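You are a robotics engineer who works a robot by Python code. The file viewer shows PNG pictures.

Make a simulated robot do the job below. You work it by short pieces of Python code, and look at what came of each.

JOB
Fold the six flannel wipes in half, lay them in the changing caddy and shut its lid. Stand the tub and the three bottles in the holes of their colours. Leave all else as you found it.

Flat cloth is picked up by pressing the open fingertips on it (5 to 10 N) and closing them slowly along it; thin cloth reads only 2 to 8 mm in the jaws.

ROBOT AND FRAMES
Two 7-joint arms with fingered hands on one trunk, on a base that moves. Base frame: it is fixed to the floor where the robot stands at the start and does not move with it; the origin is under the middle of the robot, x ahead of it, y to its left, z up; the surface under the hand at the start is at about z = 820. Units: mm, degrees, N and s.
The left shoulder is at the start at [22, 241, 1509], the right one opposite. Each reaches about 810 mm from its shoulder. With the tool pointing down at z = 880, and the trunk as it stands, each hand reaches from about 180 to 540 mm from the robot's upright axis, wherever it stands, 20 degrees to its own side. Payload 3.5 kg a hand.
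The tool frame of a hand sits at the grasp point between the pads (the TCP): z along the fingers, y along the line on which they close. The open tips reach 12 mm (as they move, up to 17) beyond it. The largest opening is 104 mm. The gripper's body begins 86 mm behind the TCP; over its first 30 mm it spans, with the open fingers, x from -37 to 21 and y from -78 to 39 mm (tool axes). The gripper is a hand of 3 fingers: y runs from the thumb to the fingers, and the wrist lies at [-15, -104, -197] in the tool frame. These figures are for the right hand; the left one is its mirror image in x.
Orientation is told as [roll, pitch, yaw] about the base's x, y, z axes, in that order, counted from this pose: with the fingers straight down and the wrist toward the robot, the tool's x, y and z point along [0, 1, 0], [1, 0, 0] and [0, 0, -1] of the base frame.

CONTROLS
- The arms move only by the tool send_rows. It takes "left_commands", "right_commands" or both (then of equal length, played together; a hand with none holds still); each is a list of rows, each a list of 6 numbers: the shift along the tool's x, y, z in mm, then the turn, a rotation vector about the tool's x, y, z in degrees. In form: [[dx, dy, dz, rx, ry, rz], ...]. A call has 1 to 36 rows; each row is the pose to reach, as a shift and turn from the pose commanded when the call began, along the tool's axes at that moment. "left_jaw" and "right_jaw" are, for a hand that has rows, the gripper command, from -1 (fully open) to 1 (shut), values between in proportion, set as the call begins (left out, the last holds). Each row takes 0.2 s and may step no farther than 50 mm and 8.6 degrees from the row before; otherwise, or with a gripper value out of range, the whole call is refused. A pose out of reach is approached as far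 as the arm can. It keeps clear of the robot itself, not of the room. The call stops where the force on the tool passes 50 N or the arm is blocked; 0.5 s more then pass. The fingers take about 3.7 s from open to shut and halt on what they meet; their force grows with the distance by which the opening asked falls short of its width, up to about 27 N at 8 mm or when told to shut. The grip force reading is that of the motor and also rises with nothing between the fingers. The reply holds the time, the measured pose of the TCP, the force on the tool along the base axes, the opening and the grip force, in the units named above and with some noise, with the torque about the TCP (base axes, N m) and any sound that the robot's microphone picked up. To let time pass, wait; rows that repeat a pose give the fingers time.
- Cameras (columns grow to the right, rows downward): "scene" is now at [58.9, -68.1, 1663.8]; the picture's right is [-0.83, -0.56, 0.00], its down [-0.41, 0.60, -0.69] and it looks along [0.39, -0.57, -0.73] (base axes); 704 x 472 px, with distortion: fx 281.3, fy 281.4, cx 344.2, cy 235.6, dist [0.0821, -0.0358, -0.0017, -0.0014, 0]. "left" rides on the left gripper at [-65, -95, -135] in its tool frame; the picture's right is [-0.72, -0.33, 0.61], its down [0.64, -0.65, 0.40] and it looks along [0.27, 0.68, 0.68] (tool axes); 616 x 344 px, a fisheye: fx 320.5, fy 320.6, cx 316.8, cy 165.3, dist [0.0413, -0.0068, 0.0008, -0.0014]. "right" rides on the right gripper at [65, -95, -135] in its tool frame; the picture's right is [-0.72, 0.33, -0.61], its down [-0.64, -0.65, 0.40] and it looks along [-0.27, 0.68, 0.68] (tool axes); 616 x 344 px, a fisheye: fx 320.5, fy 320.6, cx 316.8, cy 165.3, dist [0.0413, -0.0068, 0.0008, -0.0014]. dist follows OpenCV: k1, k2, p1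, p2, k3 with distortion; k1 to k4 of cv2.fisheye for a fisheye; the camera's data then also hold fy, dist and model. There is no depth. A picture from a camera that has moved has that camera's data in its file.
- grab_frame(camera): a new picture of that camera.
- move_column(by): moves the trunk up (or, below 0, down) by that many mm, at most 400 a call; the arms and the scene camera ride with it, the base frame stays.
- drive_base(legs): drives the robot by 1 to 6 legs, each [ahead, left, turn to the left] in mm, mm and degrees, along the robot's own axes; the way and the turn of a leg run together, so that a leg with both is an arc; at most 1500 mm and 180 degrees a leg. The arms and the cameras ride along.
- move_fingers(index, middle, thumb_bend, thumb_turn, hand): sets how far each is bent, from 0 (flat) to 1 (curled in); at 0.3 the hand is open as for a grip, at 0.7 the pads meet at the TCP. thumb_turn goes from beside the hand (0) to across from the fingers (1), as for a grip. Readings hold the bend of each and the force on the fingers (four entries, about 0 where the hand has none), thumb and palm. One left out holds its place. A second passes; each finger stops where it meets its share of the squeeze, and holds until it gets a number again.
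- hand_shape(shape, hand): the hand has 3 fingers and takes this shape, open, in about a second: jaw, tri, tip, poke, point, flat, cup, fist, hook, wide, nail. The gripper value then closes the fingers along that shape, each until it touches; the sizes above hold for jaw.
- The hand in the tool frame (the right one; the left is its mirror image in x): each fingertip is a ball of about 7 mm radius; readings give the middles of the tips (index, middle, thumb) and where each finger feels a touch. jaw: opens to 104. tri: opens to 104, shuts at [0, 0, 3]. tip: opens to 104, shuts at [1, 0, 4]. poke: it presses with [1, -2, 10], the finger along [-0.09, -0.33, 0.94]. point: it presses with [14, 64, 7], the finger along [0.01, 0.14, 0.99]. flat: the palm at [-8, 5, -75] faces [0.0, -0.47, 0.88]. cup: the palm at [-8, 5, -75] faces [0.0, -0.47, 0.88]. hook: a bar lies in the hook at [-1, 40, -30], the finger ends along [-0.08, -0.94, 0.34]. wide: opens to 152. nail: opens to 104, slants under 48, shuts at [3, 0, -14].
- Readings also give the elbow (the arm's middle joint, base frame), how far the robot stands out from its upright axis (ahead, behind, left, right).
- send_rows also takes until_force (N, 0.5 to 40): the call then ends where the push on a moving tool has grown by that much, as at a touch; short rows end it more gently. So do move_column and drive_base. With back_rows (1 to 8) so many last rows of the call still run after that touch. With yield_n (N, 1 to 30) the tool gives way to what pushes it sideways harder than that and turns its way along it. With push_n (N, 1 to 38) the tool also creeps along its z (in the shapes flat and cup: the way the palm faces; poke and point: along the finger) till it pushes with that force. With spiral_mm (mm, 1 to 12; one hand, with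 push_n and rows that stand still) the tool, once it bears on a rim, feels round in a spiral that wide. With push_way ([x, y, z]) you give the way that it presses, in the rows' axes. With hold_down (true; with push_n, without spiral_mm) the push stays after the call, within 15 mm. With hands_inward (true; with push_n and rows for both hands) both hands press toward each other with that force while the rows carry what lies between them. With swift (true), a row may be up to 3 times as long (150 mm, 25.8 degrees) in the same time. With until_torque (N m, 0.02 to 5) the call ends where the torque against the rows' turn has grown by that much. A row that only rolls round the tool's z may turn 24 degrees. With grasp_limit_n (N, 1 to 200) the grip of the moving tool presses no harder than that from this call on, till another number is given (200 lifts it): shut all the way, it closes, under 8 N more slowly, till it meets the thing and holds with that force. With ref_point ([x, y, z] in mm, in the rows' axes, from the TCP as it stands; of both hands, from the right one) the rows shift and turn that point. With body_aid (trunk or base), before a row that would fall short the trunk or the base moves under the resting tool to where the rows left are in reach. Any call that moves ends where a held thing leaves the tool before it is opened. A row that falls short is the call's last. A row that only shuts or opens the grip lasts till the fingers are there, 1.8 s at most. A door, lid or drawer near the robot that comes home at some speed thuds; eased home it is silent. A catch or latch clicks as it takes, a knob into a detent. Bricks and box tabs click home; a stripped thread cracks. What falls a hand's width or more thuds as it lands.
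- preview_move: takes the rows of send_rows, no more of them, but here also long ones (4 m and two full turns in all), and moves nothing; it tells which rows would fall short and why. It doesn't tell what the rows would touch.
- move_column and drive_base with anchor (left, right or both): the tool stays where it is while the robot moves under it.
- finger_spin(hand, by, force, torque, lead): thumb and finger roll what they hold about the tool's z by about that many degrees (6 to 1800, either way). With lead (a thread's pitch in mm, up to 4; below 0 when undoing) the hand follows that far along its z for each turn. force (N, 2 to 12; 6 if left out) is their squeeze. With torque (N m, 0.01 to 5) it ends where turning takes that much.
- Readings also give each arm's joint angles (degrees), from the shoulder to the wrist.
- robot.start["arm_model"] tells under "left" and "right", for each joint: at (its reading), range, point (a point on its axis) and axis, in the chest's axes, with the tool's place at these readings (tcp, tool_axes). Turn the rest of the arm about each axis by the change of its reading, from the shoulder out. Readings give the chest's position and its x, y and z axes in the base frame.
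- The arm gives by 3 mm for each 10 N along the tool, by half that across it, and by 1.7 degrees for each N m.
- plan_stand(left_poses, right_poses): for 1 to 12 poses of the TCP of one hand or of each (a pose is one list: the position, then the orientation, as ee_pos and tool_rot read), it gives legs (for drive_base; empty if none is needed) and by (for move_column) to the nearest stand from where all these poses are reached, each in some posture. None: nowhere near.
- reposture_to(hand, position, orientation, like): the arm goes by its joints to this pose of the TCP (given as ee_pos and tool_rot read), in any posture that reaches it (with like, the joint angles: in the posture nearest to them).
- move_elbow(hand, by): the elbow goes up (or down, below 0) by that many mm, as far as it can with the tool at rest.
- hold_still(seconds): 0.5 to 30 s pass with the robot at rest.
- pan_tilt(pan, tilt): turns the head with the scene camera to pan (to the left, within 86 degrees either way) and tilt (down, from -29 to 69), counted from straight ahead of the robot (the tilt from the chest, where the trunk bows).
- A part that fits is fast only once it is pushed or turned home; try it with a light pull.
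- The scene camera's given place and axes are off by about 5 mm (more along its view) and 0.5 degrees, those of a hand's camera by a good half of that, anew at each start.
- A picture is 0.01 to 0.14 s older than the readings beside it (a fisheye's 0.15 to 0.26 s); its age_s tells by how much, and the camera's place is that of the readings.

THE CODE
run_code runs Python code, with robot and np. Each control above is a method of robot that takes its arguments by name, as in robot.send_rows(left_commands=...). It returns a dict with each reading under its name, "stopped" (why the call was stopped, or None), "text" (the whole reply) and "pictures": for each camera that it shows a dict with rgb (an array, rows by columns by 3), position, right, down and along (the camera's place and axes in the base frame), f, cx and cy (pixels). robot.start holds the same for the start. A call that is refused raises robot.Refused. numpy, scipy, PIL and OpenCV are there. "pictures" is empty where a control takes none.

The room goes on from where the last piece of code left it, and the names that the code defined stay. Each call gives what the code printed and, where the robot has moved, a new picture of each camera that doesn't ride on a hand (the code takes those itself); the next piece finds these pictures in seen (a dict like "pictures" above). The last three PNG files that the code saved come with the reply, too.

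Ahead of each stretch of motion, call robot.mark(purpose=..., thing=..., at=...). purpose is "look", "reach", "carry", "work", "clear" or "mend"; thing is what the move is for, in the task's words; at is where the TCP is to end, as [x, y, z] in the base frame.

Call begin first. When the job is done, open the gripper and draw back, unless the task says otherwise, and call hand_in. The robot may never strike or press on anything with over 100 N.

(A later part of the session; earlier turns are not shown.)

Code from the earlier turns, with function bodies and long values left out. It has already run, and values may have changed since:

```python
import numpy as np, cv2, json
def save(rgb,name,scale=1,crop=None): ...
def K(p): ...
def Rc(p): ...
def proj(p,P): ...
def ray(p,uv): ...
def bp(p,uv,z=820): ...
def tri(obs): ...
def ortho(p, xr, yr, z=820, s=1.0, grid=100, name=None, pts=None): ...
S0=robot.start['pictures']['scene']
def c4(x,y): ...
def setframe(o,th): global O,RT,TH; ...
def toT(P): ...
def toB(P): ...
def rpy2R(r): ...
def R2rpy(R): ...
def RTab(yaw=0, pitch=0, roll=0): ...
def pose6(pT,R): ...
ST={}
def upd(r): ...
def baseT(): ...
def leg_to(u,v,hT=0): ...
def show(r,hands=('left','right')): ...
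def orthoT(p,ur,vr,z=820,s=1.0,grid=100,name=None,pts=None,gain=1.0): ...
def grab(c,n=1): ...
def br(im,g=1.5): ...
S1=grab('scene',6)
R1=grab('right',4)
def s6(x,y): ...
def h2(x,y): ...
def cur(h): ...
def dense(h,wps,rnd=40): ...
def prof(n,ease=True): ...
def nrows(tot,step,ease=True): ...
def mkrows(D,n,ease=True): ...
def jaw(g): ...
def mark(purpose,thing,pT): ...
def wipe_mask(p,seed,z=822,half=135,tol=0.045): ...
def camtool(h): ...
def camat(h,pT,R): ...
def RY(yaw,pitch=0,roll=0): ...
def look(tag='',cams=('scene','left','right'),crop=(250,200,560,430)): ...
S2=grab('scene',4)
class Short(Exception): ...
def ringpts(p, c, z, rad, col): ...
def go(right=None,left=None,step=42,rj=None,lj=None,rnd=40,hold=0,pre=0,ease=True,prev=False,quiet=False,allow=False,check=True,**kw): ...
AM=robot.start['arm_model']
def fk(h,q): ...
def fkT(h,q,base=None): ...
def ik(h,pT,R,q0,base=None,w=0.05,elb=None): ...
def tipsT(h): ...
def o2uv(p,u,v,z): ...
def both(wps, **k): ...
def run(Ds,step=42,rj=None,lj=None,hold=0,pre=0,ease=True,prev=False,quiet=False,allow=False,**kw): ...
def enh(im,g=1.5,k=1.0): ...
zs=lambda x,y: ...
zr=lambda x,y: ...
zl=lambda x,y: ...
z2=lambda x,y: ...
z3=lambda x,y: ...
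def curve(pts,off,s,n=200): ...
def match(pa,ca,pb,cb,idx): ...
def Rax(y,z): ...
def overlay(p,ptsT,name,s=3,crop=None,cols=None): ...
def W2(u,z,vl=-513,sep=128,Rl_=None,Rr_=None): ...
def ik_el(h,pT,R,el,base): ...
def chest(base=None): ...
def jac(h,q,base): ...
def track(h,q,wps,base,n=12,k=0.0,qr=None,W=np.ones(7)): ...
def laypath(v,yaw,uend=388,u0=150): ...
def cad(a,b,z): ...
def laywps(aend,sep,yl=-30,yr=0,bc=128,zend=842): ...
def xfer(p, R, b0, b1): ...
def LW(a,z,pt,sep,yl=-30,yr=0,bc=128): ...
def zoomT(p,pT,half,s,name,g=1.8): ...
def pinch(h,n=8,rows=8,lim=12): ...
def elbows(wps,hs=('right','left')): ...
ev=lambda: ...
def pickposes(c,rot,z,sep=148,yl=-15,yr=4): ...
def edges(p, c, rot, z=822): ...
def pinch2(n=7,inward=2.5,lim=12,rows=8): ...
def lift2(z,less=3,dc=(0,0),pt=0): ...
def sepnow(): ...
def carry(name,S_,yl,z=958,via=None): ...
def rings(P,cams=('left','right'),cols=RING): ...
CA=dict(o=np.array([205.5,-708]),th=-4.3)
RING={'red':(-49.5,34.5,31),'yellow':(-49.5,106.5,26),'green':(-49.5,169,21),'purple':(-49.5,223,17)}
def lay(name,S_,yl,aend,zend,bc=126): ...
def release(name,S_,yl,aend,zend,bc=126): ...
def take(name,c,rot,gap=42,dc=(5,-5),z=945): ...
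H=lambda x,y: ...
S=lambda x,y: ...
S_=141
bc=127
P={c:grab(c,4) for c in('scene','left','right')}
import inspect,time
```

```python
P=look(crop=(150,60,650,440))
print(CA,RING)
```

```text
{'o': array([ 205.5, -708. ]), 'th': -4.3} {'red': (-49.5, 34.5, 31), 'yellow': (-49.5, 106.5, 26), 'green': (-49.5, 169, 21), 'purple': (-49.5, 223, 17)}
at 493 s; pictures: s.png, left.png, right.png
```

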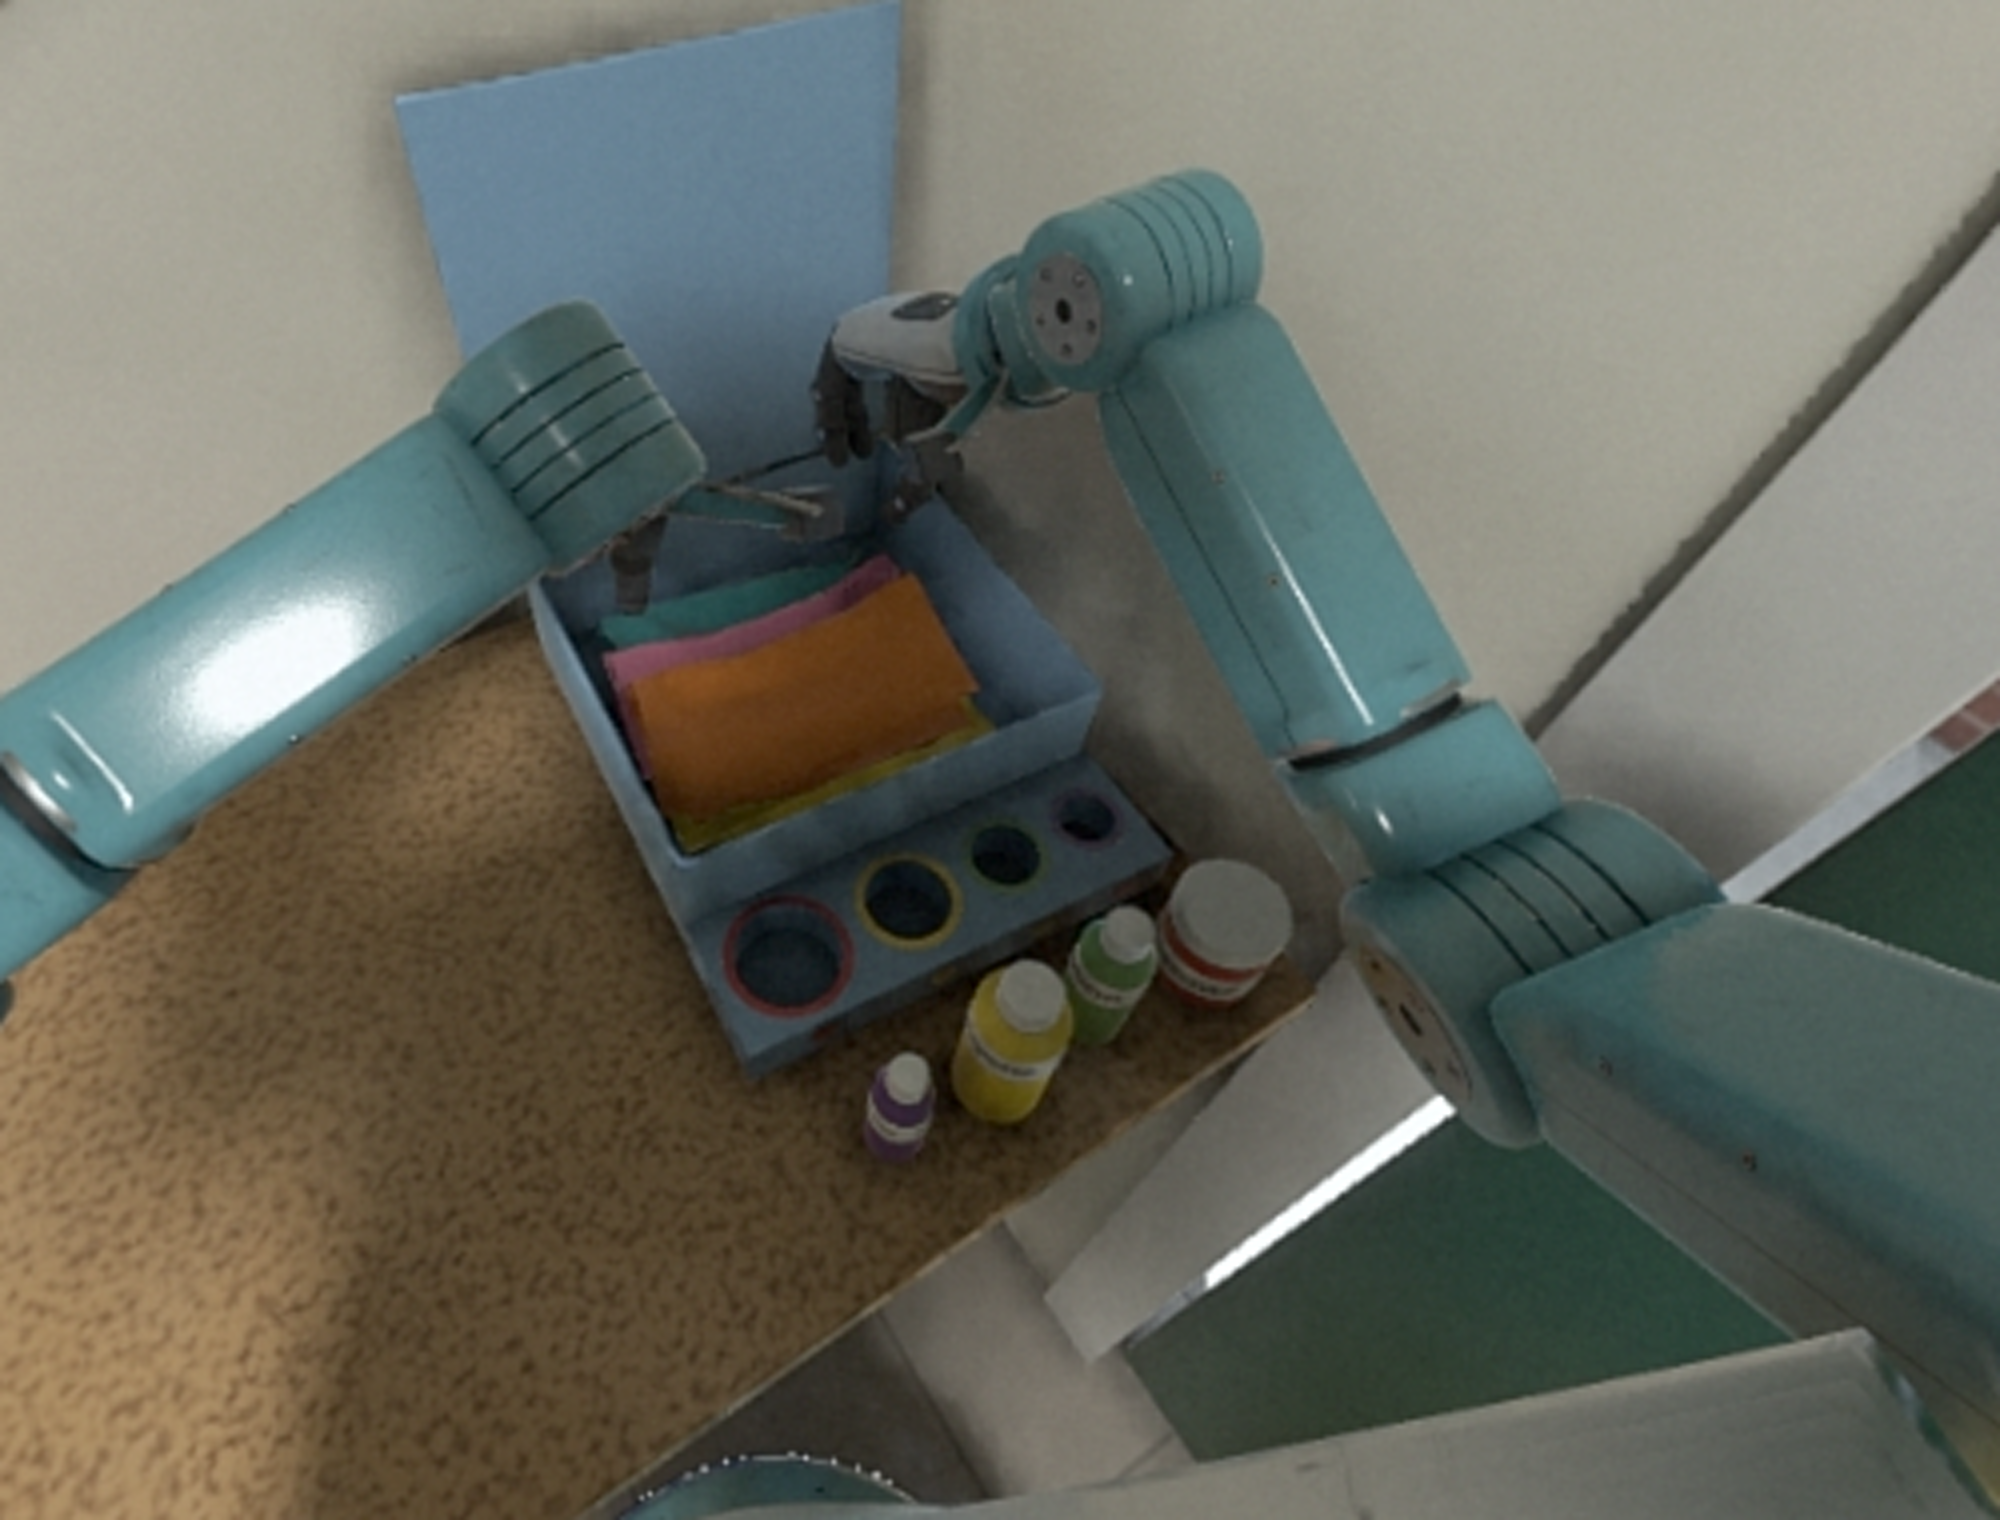

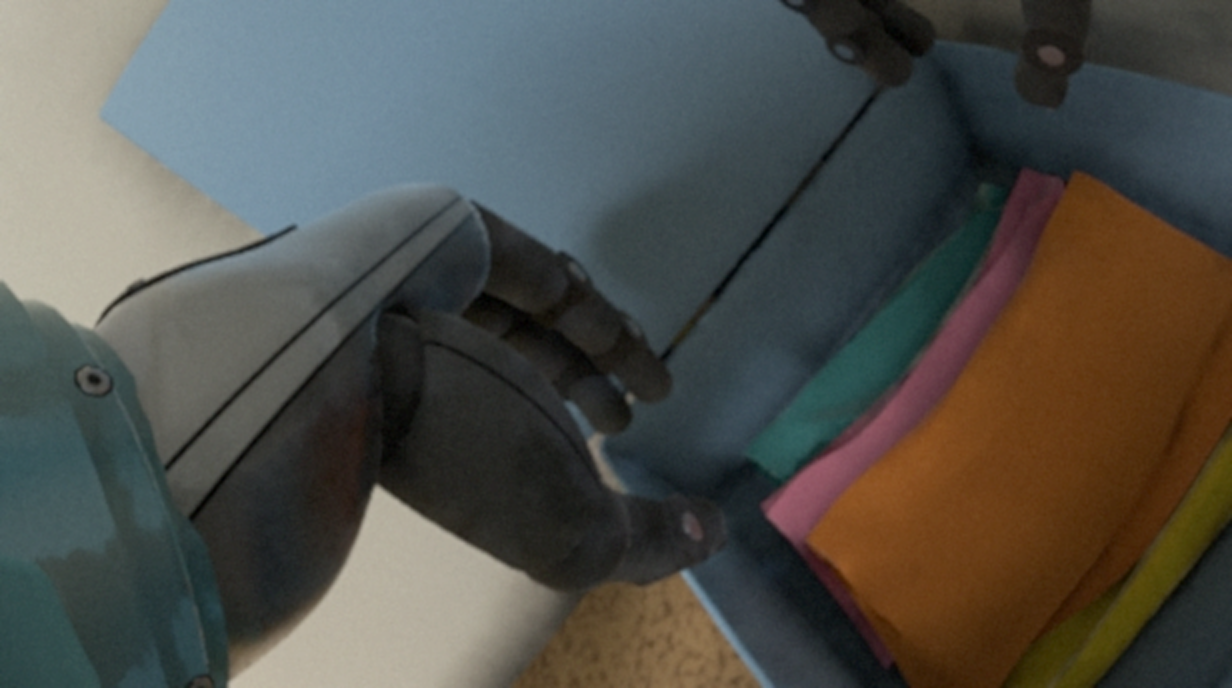

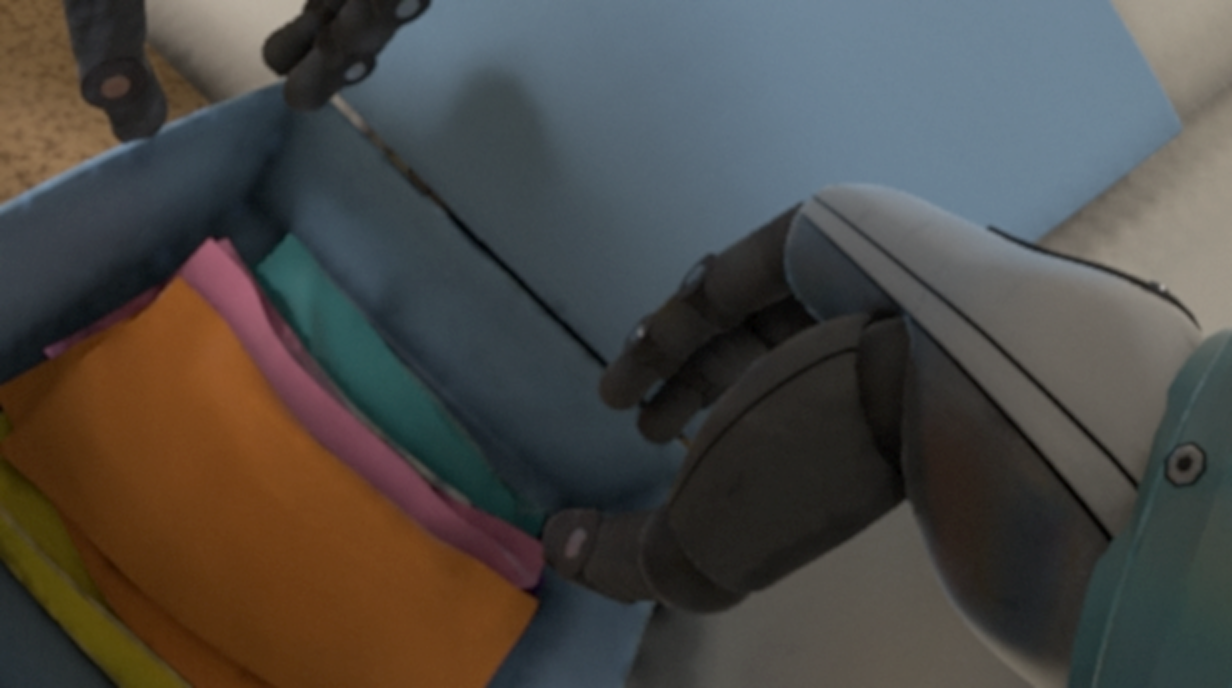

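```python
S4=lambda x,y:((x+.5)/4-.5+150,(y+.5)/4-.5+60)
TL,e=tri([(P['scene'],S4(395,97)),(P['left'],H(100,116))]);print(toT(TL),e)
TR,e=tri([(P['scene'],S4(898,1)),(P['right'],H(1183,127))]);print(toT(TR),e)
def tocad(p):
    t=np.radians(CA['th']);d=np.array(p[:2])-CA['o'];return np.r_[d@[np.cos(t),np.sin(t)],d@[np.sin(t),-np.cos(t)],p[2]]
print(tocad(toT(TL)),tocad(toT(TR)))
# hinge gap line: intersect planes
def plane(p,a,b):
    d=ray(p,[a,b]);n=np.cross(d[0],d[1]);n/=np.linalg.norm(n);return n,n@p['position']
pl=[plane(P['left'],H(668,357),H(875,93)),plane(P['right'],H(335,100),H(603,362)),plane(P['scene'],S4(712,485),S4(822,452))]
for z in(900,905,910,915):
    print(z,[tocad(toT(x)).round() for x in bp(P['left'],[H(668,357),H(875,93)],z)],[tocad(toT(x)).round() for x in bp(P['right'],[H(335,100),H(603,362)],z)],[tocad(toT(x)).round() for x in bp(P['scene'],[S4(712,485),S4(822,452)],z)])
print([tocad(toT(x)).round() for x in bp(P['scene'],[S4(680,865),S4(1100,690),S4(530,585)],906)])
for c in P: print(c,toT(P[c]['position']))
zoomT(P['scene'],toT(TL),50,8,'a.png');zoomT(P['left'],toT(TL),60,7,'b.png');zoomT(P['scene'],cad(244,0,906),50,8,'c.png')
print(ST['left_joint angles'],ST['right_joint angles'])
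print(AM['left']['range'])
```

```text
[ 483.5 -724.3 1162.1] [1.7, 1.7]
[ 451.2 -979.  1163.9] [0.5, 0.5]
[ 278.4   -4.6 1162.1] [ 265.3  251.8 1163.9]
900 [array([254.,  50., 900.]), array([254., 221., 900.])] [array([252.,   8., 900.]), array([254., 188., 900.])] [array([261., 131., 900.]), array([258., 213., 900.])]
905 [array([248.,  50., 905.]), array([248., 217., 905.])] [array([246.,  11., 905.]), array([248., 187., 905.])] [array([256., 129., 905.]), array([252., 210., 905.])]
910 [array([242.,  50., 910.]), array([242., 213., 910.])] [array([240.,  14., 910.]), array([242., 185., 910.])] [array([250., 127., 910.]), array([247., 207., 910.])]
915 [array([236.,  51., 915.]), array([236., 209., 915.])] [array([234.,  17., 915.]), array([236., 184., 915.])] [array([245., 125., 915.]), array([242., 204., 915.])]
[array([  1.,  -6., 906.]), array([ -2., 252., 906.]), array([221.,  -9., 906.])]
scene [ -64.5 -596.7 1406. ]
left [ 215. -774. 1095.]
right [ 217.7 -836.2 1095.1]
a.png 197 34
b.png 0 0
c.png 232 148
[58.9, 4.8, -62.2, 86.6, 9.8, -87.5, 61.8] [41.6, 12.6, -18.8, 90.0, 24.9, -75.6, -0.5]
[[-66.0, 170.0], [-23.0, 147.0], [-147.0, 147.0], [2.0, 144.0], [-164.0, 164.0], [-115.0, 115.0], [-172.0, 172.0]]
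at 493 s; pictures: a.png, b.png, c.png
```

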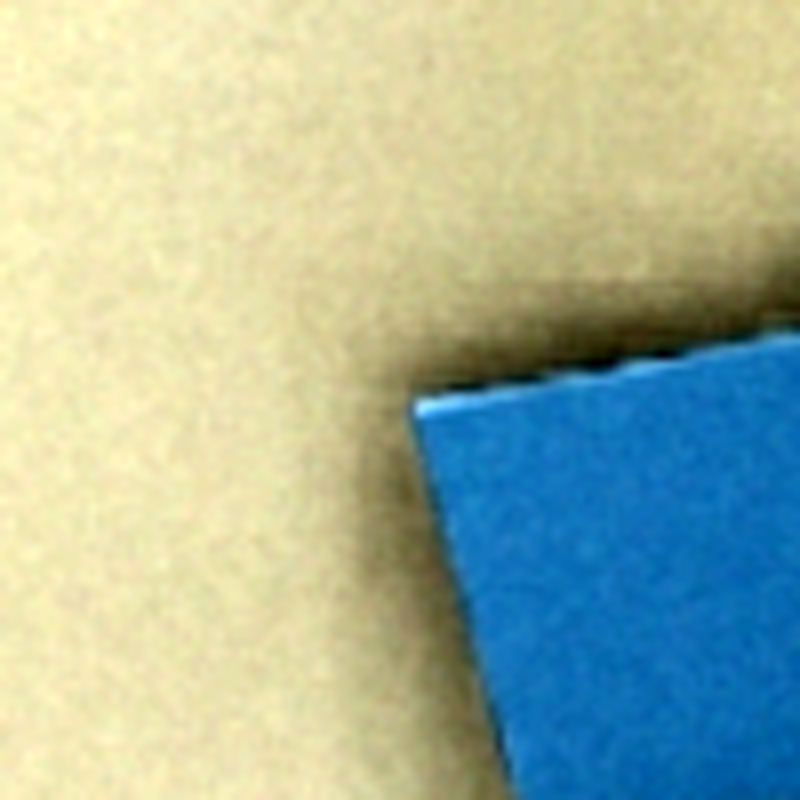

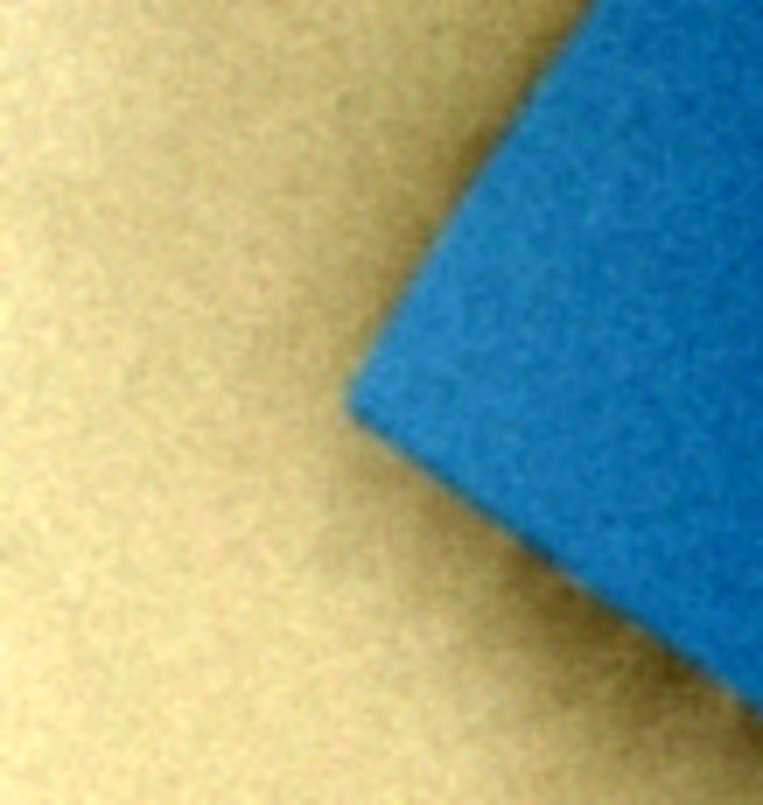

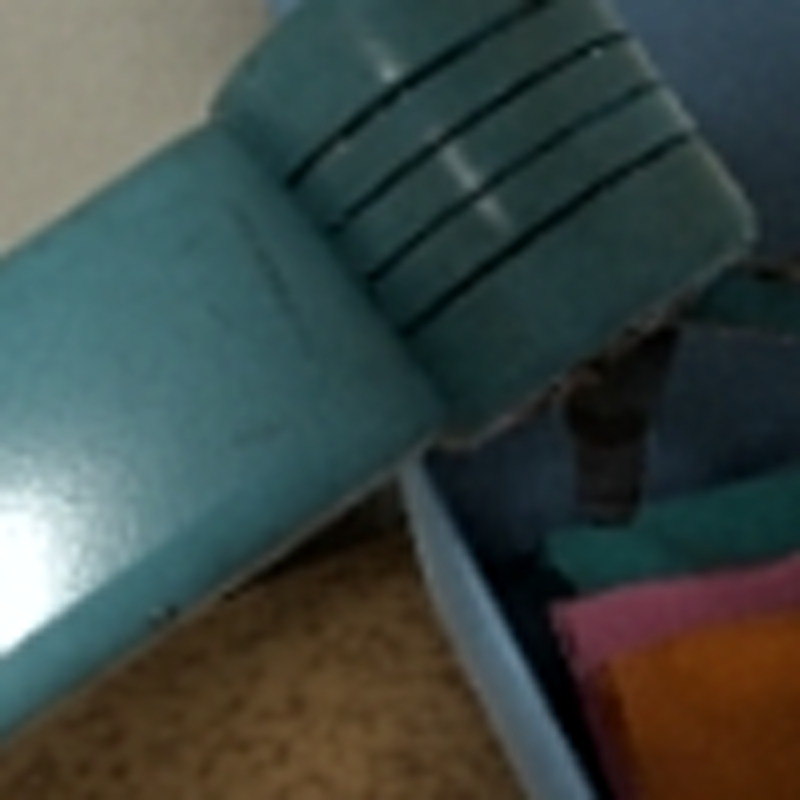

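```python
save(br(P['scene']['rgb'],1.25),'s.png',2.5)
save(br(robot.start['pictures']['scene']['rgb'],1.25),'s0.png',2.5)
def ispic(x): return isinstance(x,dict) and 'rgb' in x and 'position' in x
L=[]
for k,v in list(globals().items()):
    if ispic(v): L.append((k,v))
    elif isinstance(v,dict):
        for kk,vv in v.items():
            if ispic(vv): L.append((k+'.'+str(kk),vv))
            elif isinstance(vv,dict):
                for k3,v3 in vv.items():
                    if ispic(v3): L.append((k+'.'+str(kk)+'.'+str(k3),v3))
for k,v in L: print(k,v['rgb'].shape,toT(v['position']).round(),(np.array(v['along'])@RT).round(2))
print(ST['stands out'])
```

```text
seen.scene (472, 704, 3) [ -65. -597. 1406.] [ 0.5 -0.3 -0.8]
S0 (472, 704, 3) [-393.   73. 1664.] [ 0.5 -0.4 -0.7]
L0 (344, 616, 3) [-268.  106. 1186.] [ 0.6  0.5 -0.7]
S1 (472, 704, 3) [-187. -440. 1657.] [ 0.6 -0.1 -0.8]
R1 (344, 616, 3) [ -11. -790. 1165.] [ 0.7 -0.3 -0.7]
L1 (344, 616, 3) [ -87. -500. 1186.] [ 0.7  0.3 -0.7]
CAM.left (344, 616, 3) [-503.   11. -134.] [0.1 0.7 0.7]
CAM.right (344, 616, 3) [-379.   49. -135.] [-0.5  0.6  0.7]
P.scene (472, 704, 3) [ -65. -597. 1406.] [ 0.5 -0.3 -0.8]
P.left (344, 616, 3) [ 215. -774. 1095.] [ 0.8 -0.  -0.6]
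P.right (344, 616, 3) [ 218. -836. 1095.] [ 0.8 -0.3 -0.6]
R2 (344, 616, 3) [  77. -760.  998.] [ 0.7 -0.3 -0.7]
S2 (472, 704, 3) [ -83. -442. 1466.] [ 0.6 -0.1 -0.8]
L2 (344, 616, 3) [ -21. -463.  996.] [ 0.7  0.2 -0.7]
S3 (472, 704, 3) [ -82. -441. 1466.] [ 0.6 -0.1 -0.8]
R3 (344, 616, 3) [  86. -746. 1018.] [ 0.7 -0.2 -0.7]
Pa.scene (472, 704, 3) [ -82. -441. 1466.] [ 0.6 -0.1 -0.8]
Pa.left (344, 616, 3) [ -50.  -66. 1042.] [ 0.6 -0.7 -0.3]
Pa.right (344, 616, 3) [ 109. -517.  967.] [ 0.7 -0.3 -0.7]
P1.scene (472, 704, 3) [ -82. -441. 1466.] [ 0.6 -0.1 -0.8]
P1.left (344, 616, 3) [ -43. -402.  978.] [ 0.4 -0.6 -0.7]
P1.right (344, 616, 3) [  -9. -591. 1049.] [ 0.6 -0.4 -0.7]
P2.right (344, 616, 3) [ -37. -560.  996.] [ 0.8 -0.3 -0.6]
Ps (472, 704, 3) [-112.   53. 1406.] [ 0.5 -0.3 -0.8]
[660.0, 240.0, 310.0, 360.0]
at 493 s; pictures: s.png, s0.png
```

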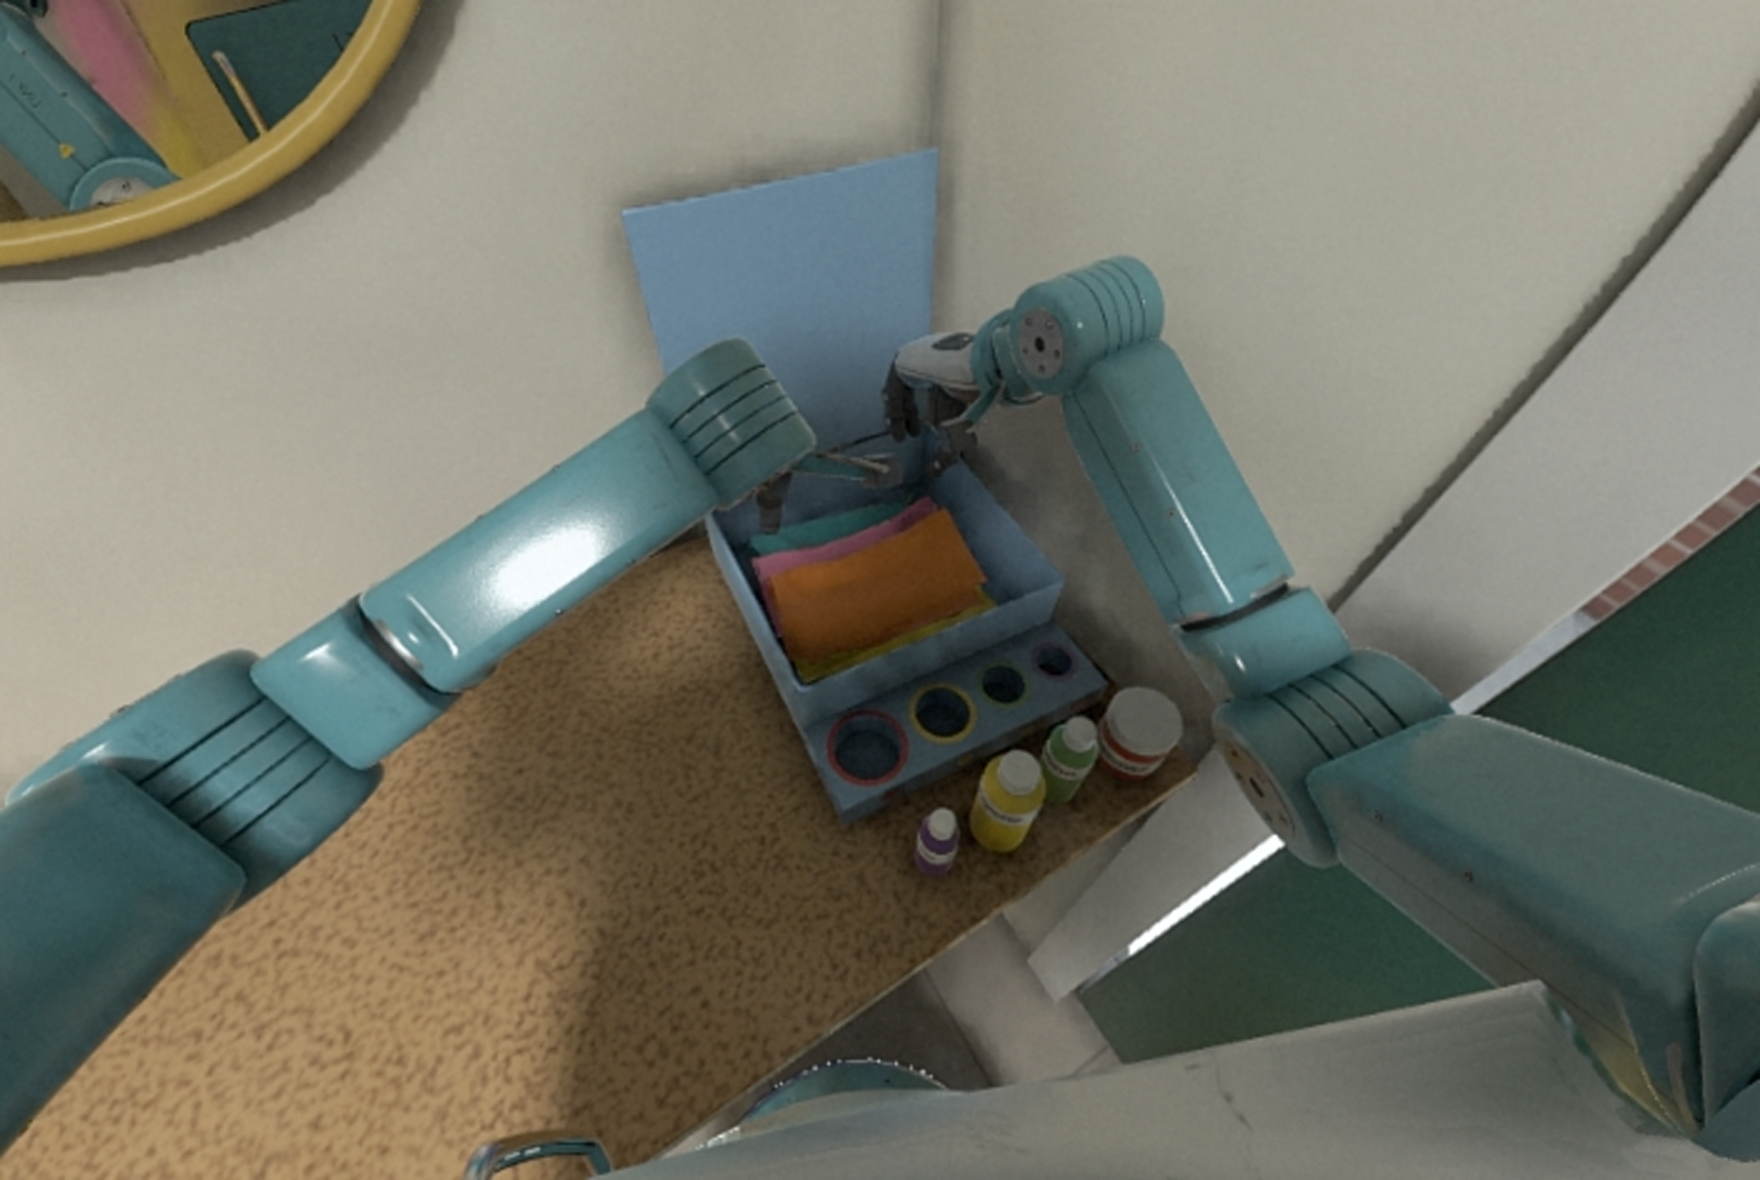

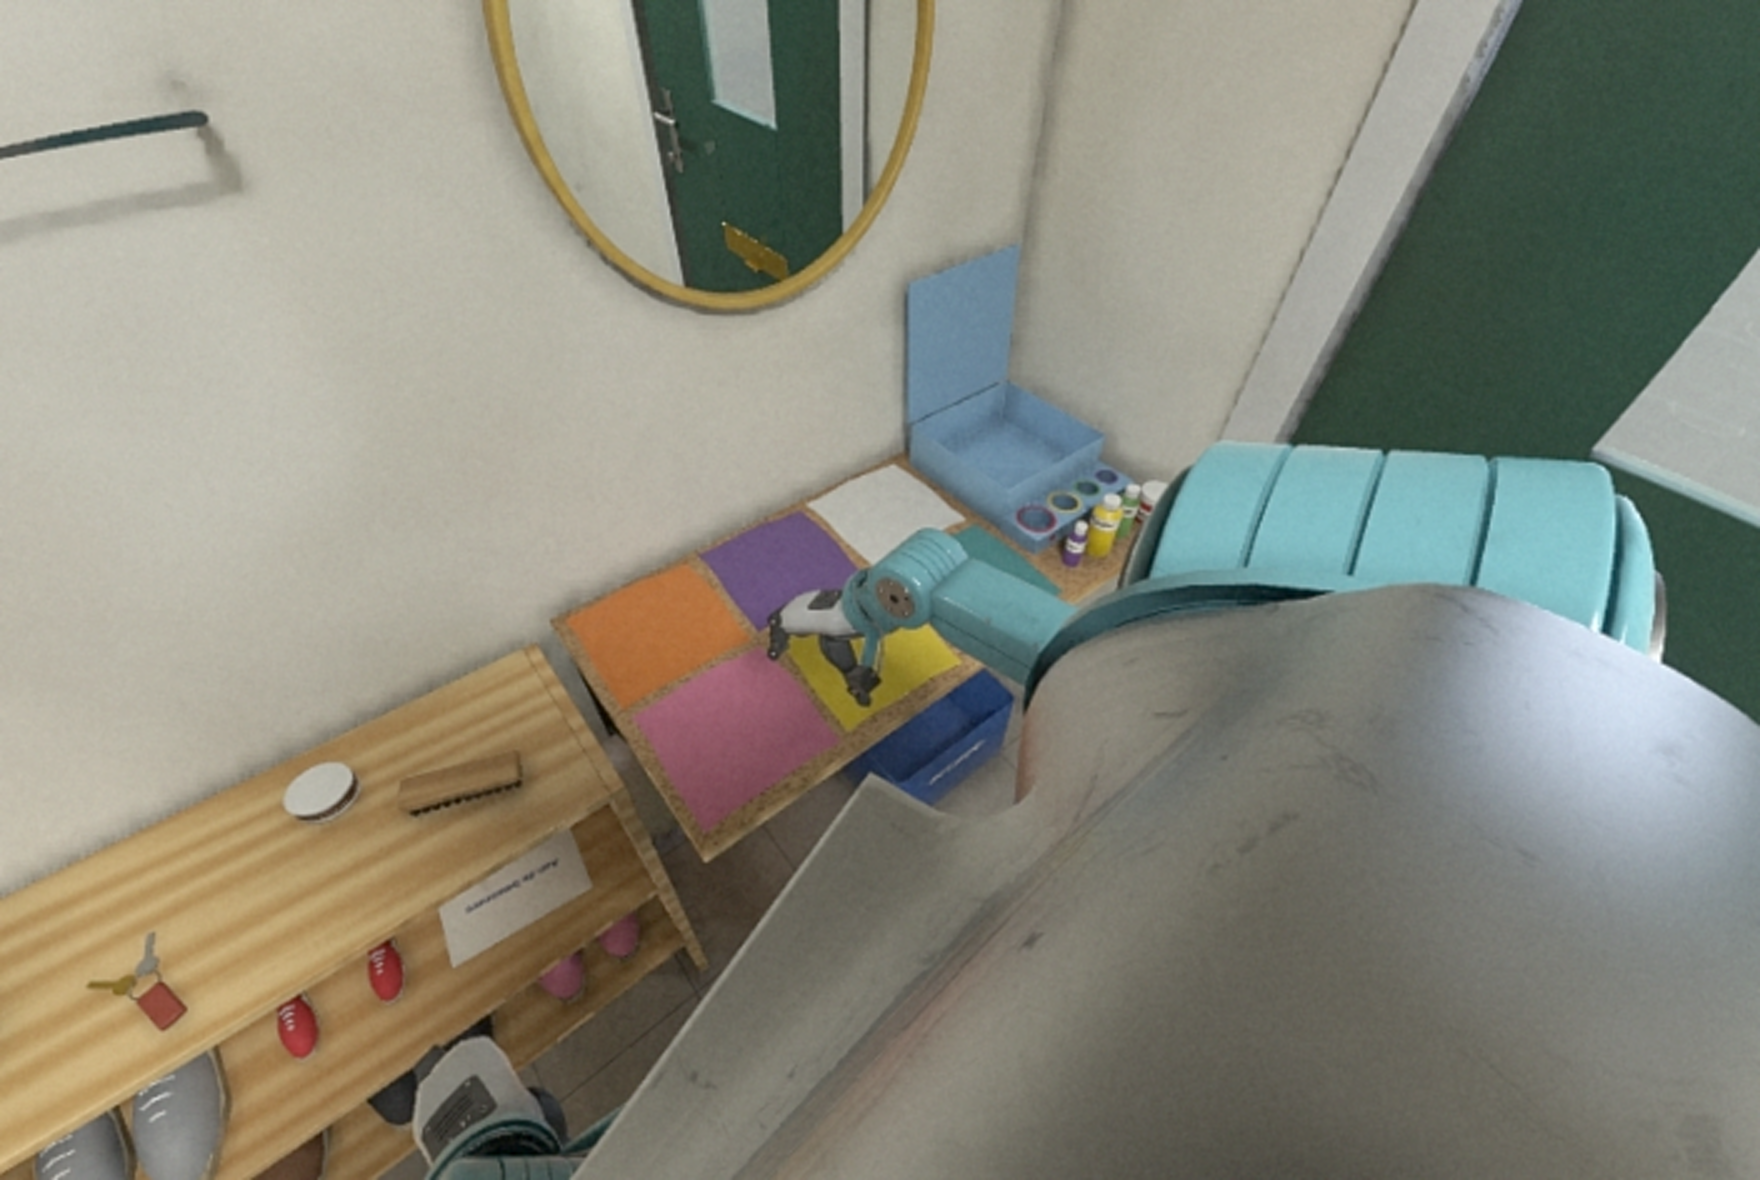

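```python
def az(p,uv):
    d=ray(p,uv)@RT; return toT(p['position'])[:2],d[:,:2]/np.linalg.norm(d[:,:2],axis=1,keepdims=True)
Q=lambda x,y:((x+.5)/2.5-.5,(y+.5)/2.5-.5)
o1,d1=az(P['scene'],[Q(942,10),Q(939,100)]);o2,d2=az(S0,[Q(1062,10),Q(1042,150)])
print(d1,d2)
for v in(-990,-1000,-1010,-1020,-1040):print(v,[(o[0]+d[:,0]*(v-o[1])/d[:,1]).round() for o,d in((o1,d1),(o2,d2))])
# lid corners on the circle round the hinge
for nm,p,uv in(('TL',P['left'],H(100,116)),('TR',P['right'],H(1183,127)),('TLs',P['scene'],S4(395,97)),('TRs',P['scene'],S4(898,1))):
    d=ray(p,uv)[0]
    print(nm,[tocad(toT(p['position']+d*((z-p['position'][2])/d[2]))).round(1) for z in(1155,1158,1161,1164)])
save(br(S1['rgb'],1.25),'a.png',2.5);save(br(R1['rgb'],1.25),'b.png',2.5);save(br(S2['rgb'],1.25),'c.png',2.5)
```

```text
[[ 0.8 -0.6]
 [ 0.8 -0.6]] [[ 0.6 -0.8]
 [ 0.6 -0.8]]
-990 [array([473., 468.]), array([482., 475.])]
-1000 [array([486., 482.]), array([490., 483.])]
-1010 [array([500., 495.]), array([498., 492.])]
-1020 [array([514., 509.]), array([506., 500.])]
-1040 [array([541., 536.]), array([523., 516.])]
TL [array([ 253.5,    0.6, 1155. ]), array([ 265.4,   -2.6, 1158. ]), array([ 277.4,   -5.8, 1161. ]), array([ 289.3,   -9.1, 1164. ])]
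TR [array([ 233.4,  235.9, 1155. ]), array([ 244. ,  241.3, 1158. ]), array([ 254.5,  246.8, 1161. ]), array([ 265.1,  252.3, 1164. ])]
TLs [array([ 297. ,   -0.3, 1155. ]), array([ 290.1,   -1.3, 1158. ]), array([ 283.3,   -2.4, 1161. ]), array([ 276.4,   -3.5, 1164. ])]
TRs [array([ 285.4,  263.9, 1155. ]), array([ 278.7,  259.6, 1158. ]), array([ 271.9,  255.4, 1161. ]), array([ 265.2,  251.2, 1164. ])]
at 493 s; pictures: a.png, b.png, c.png
```

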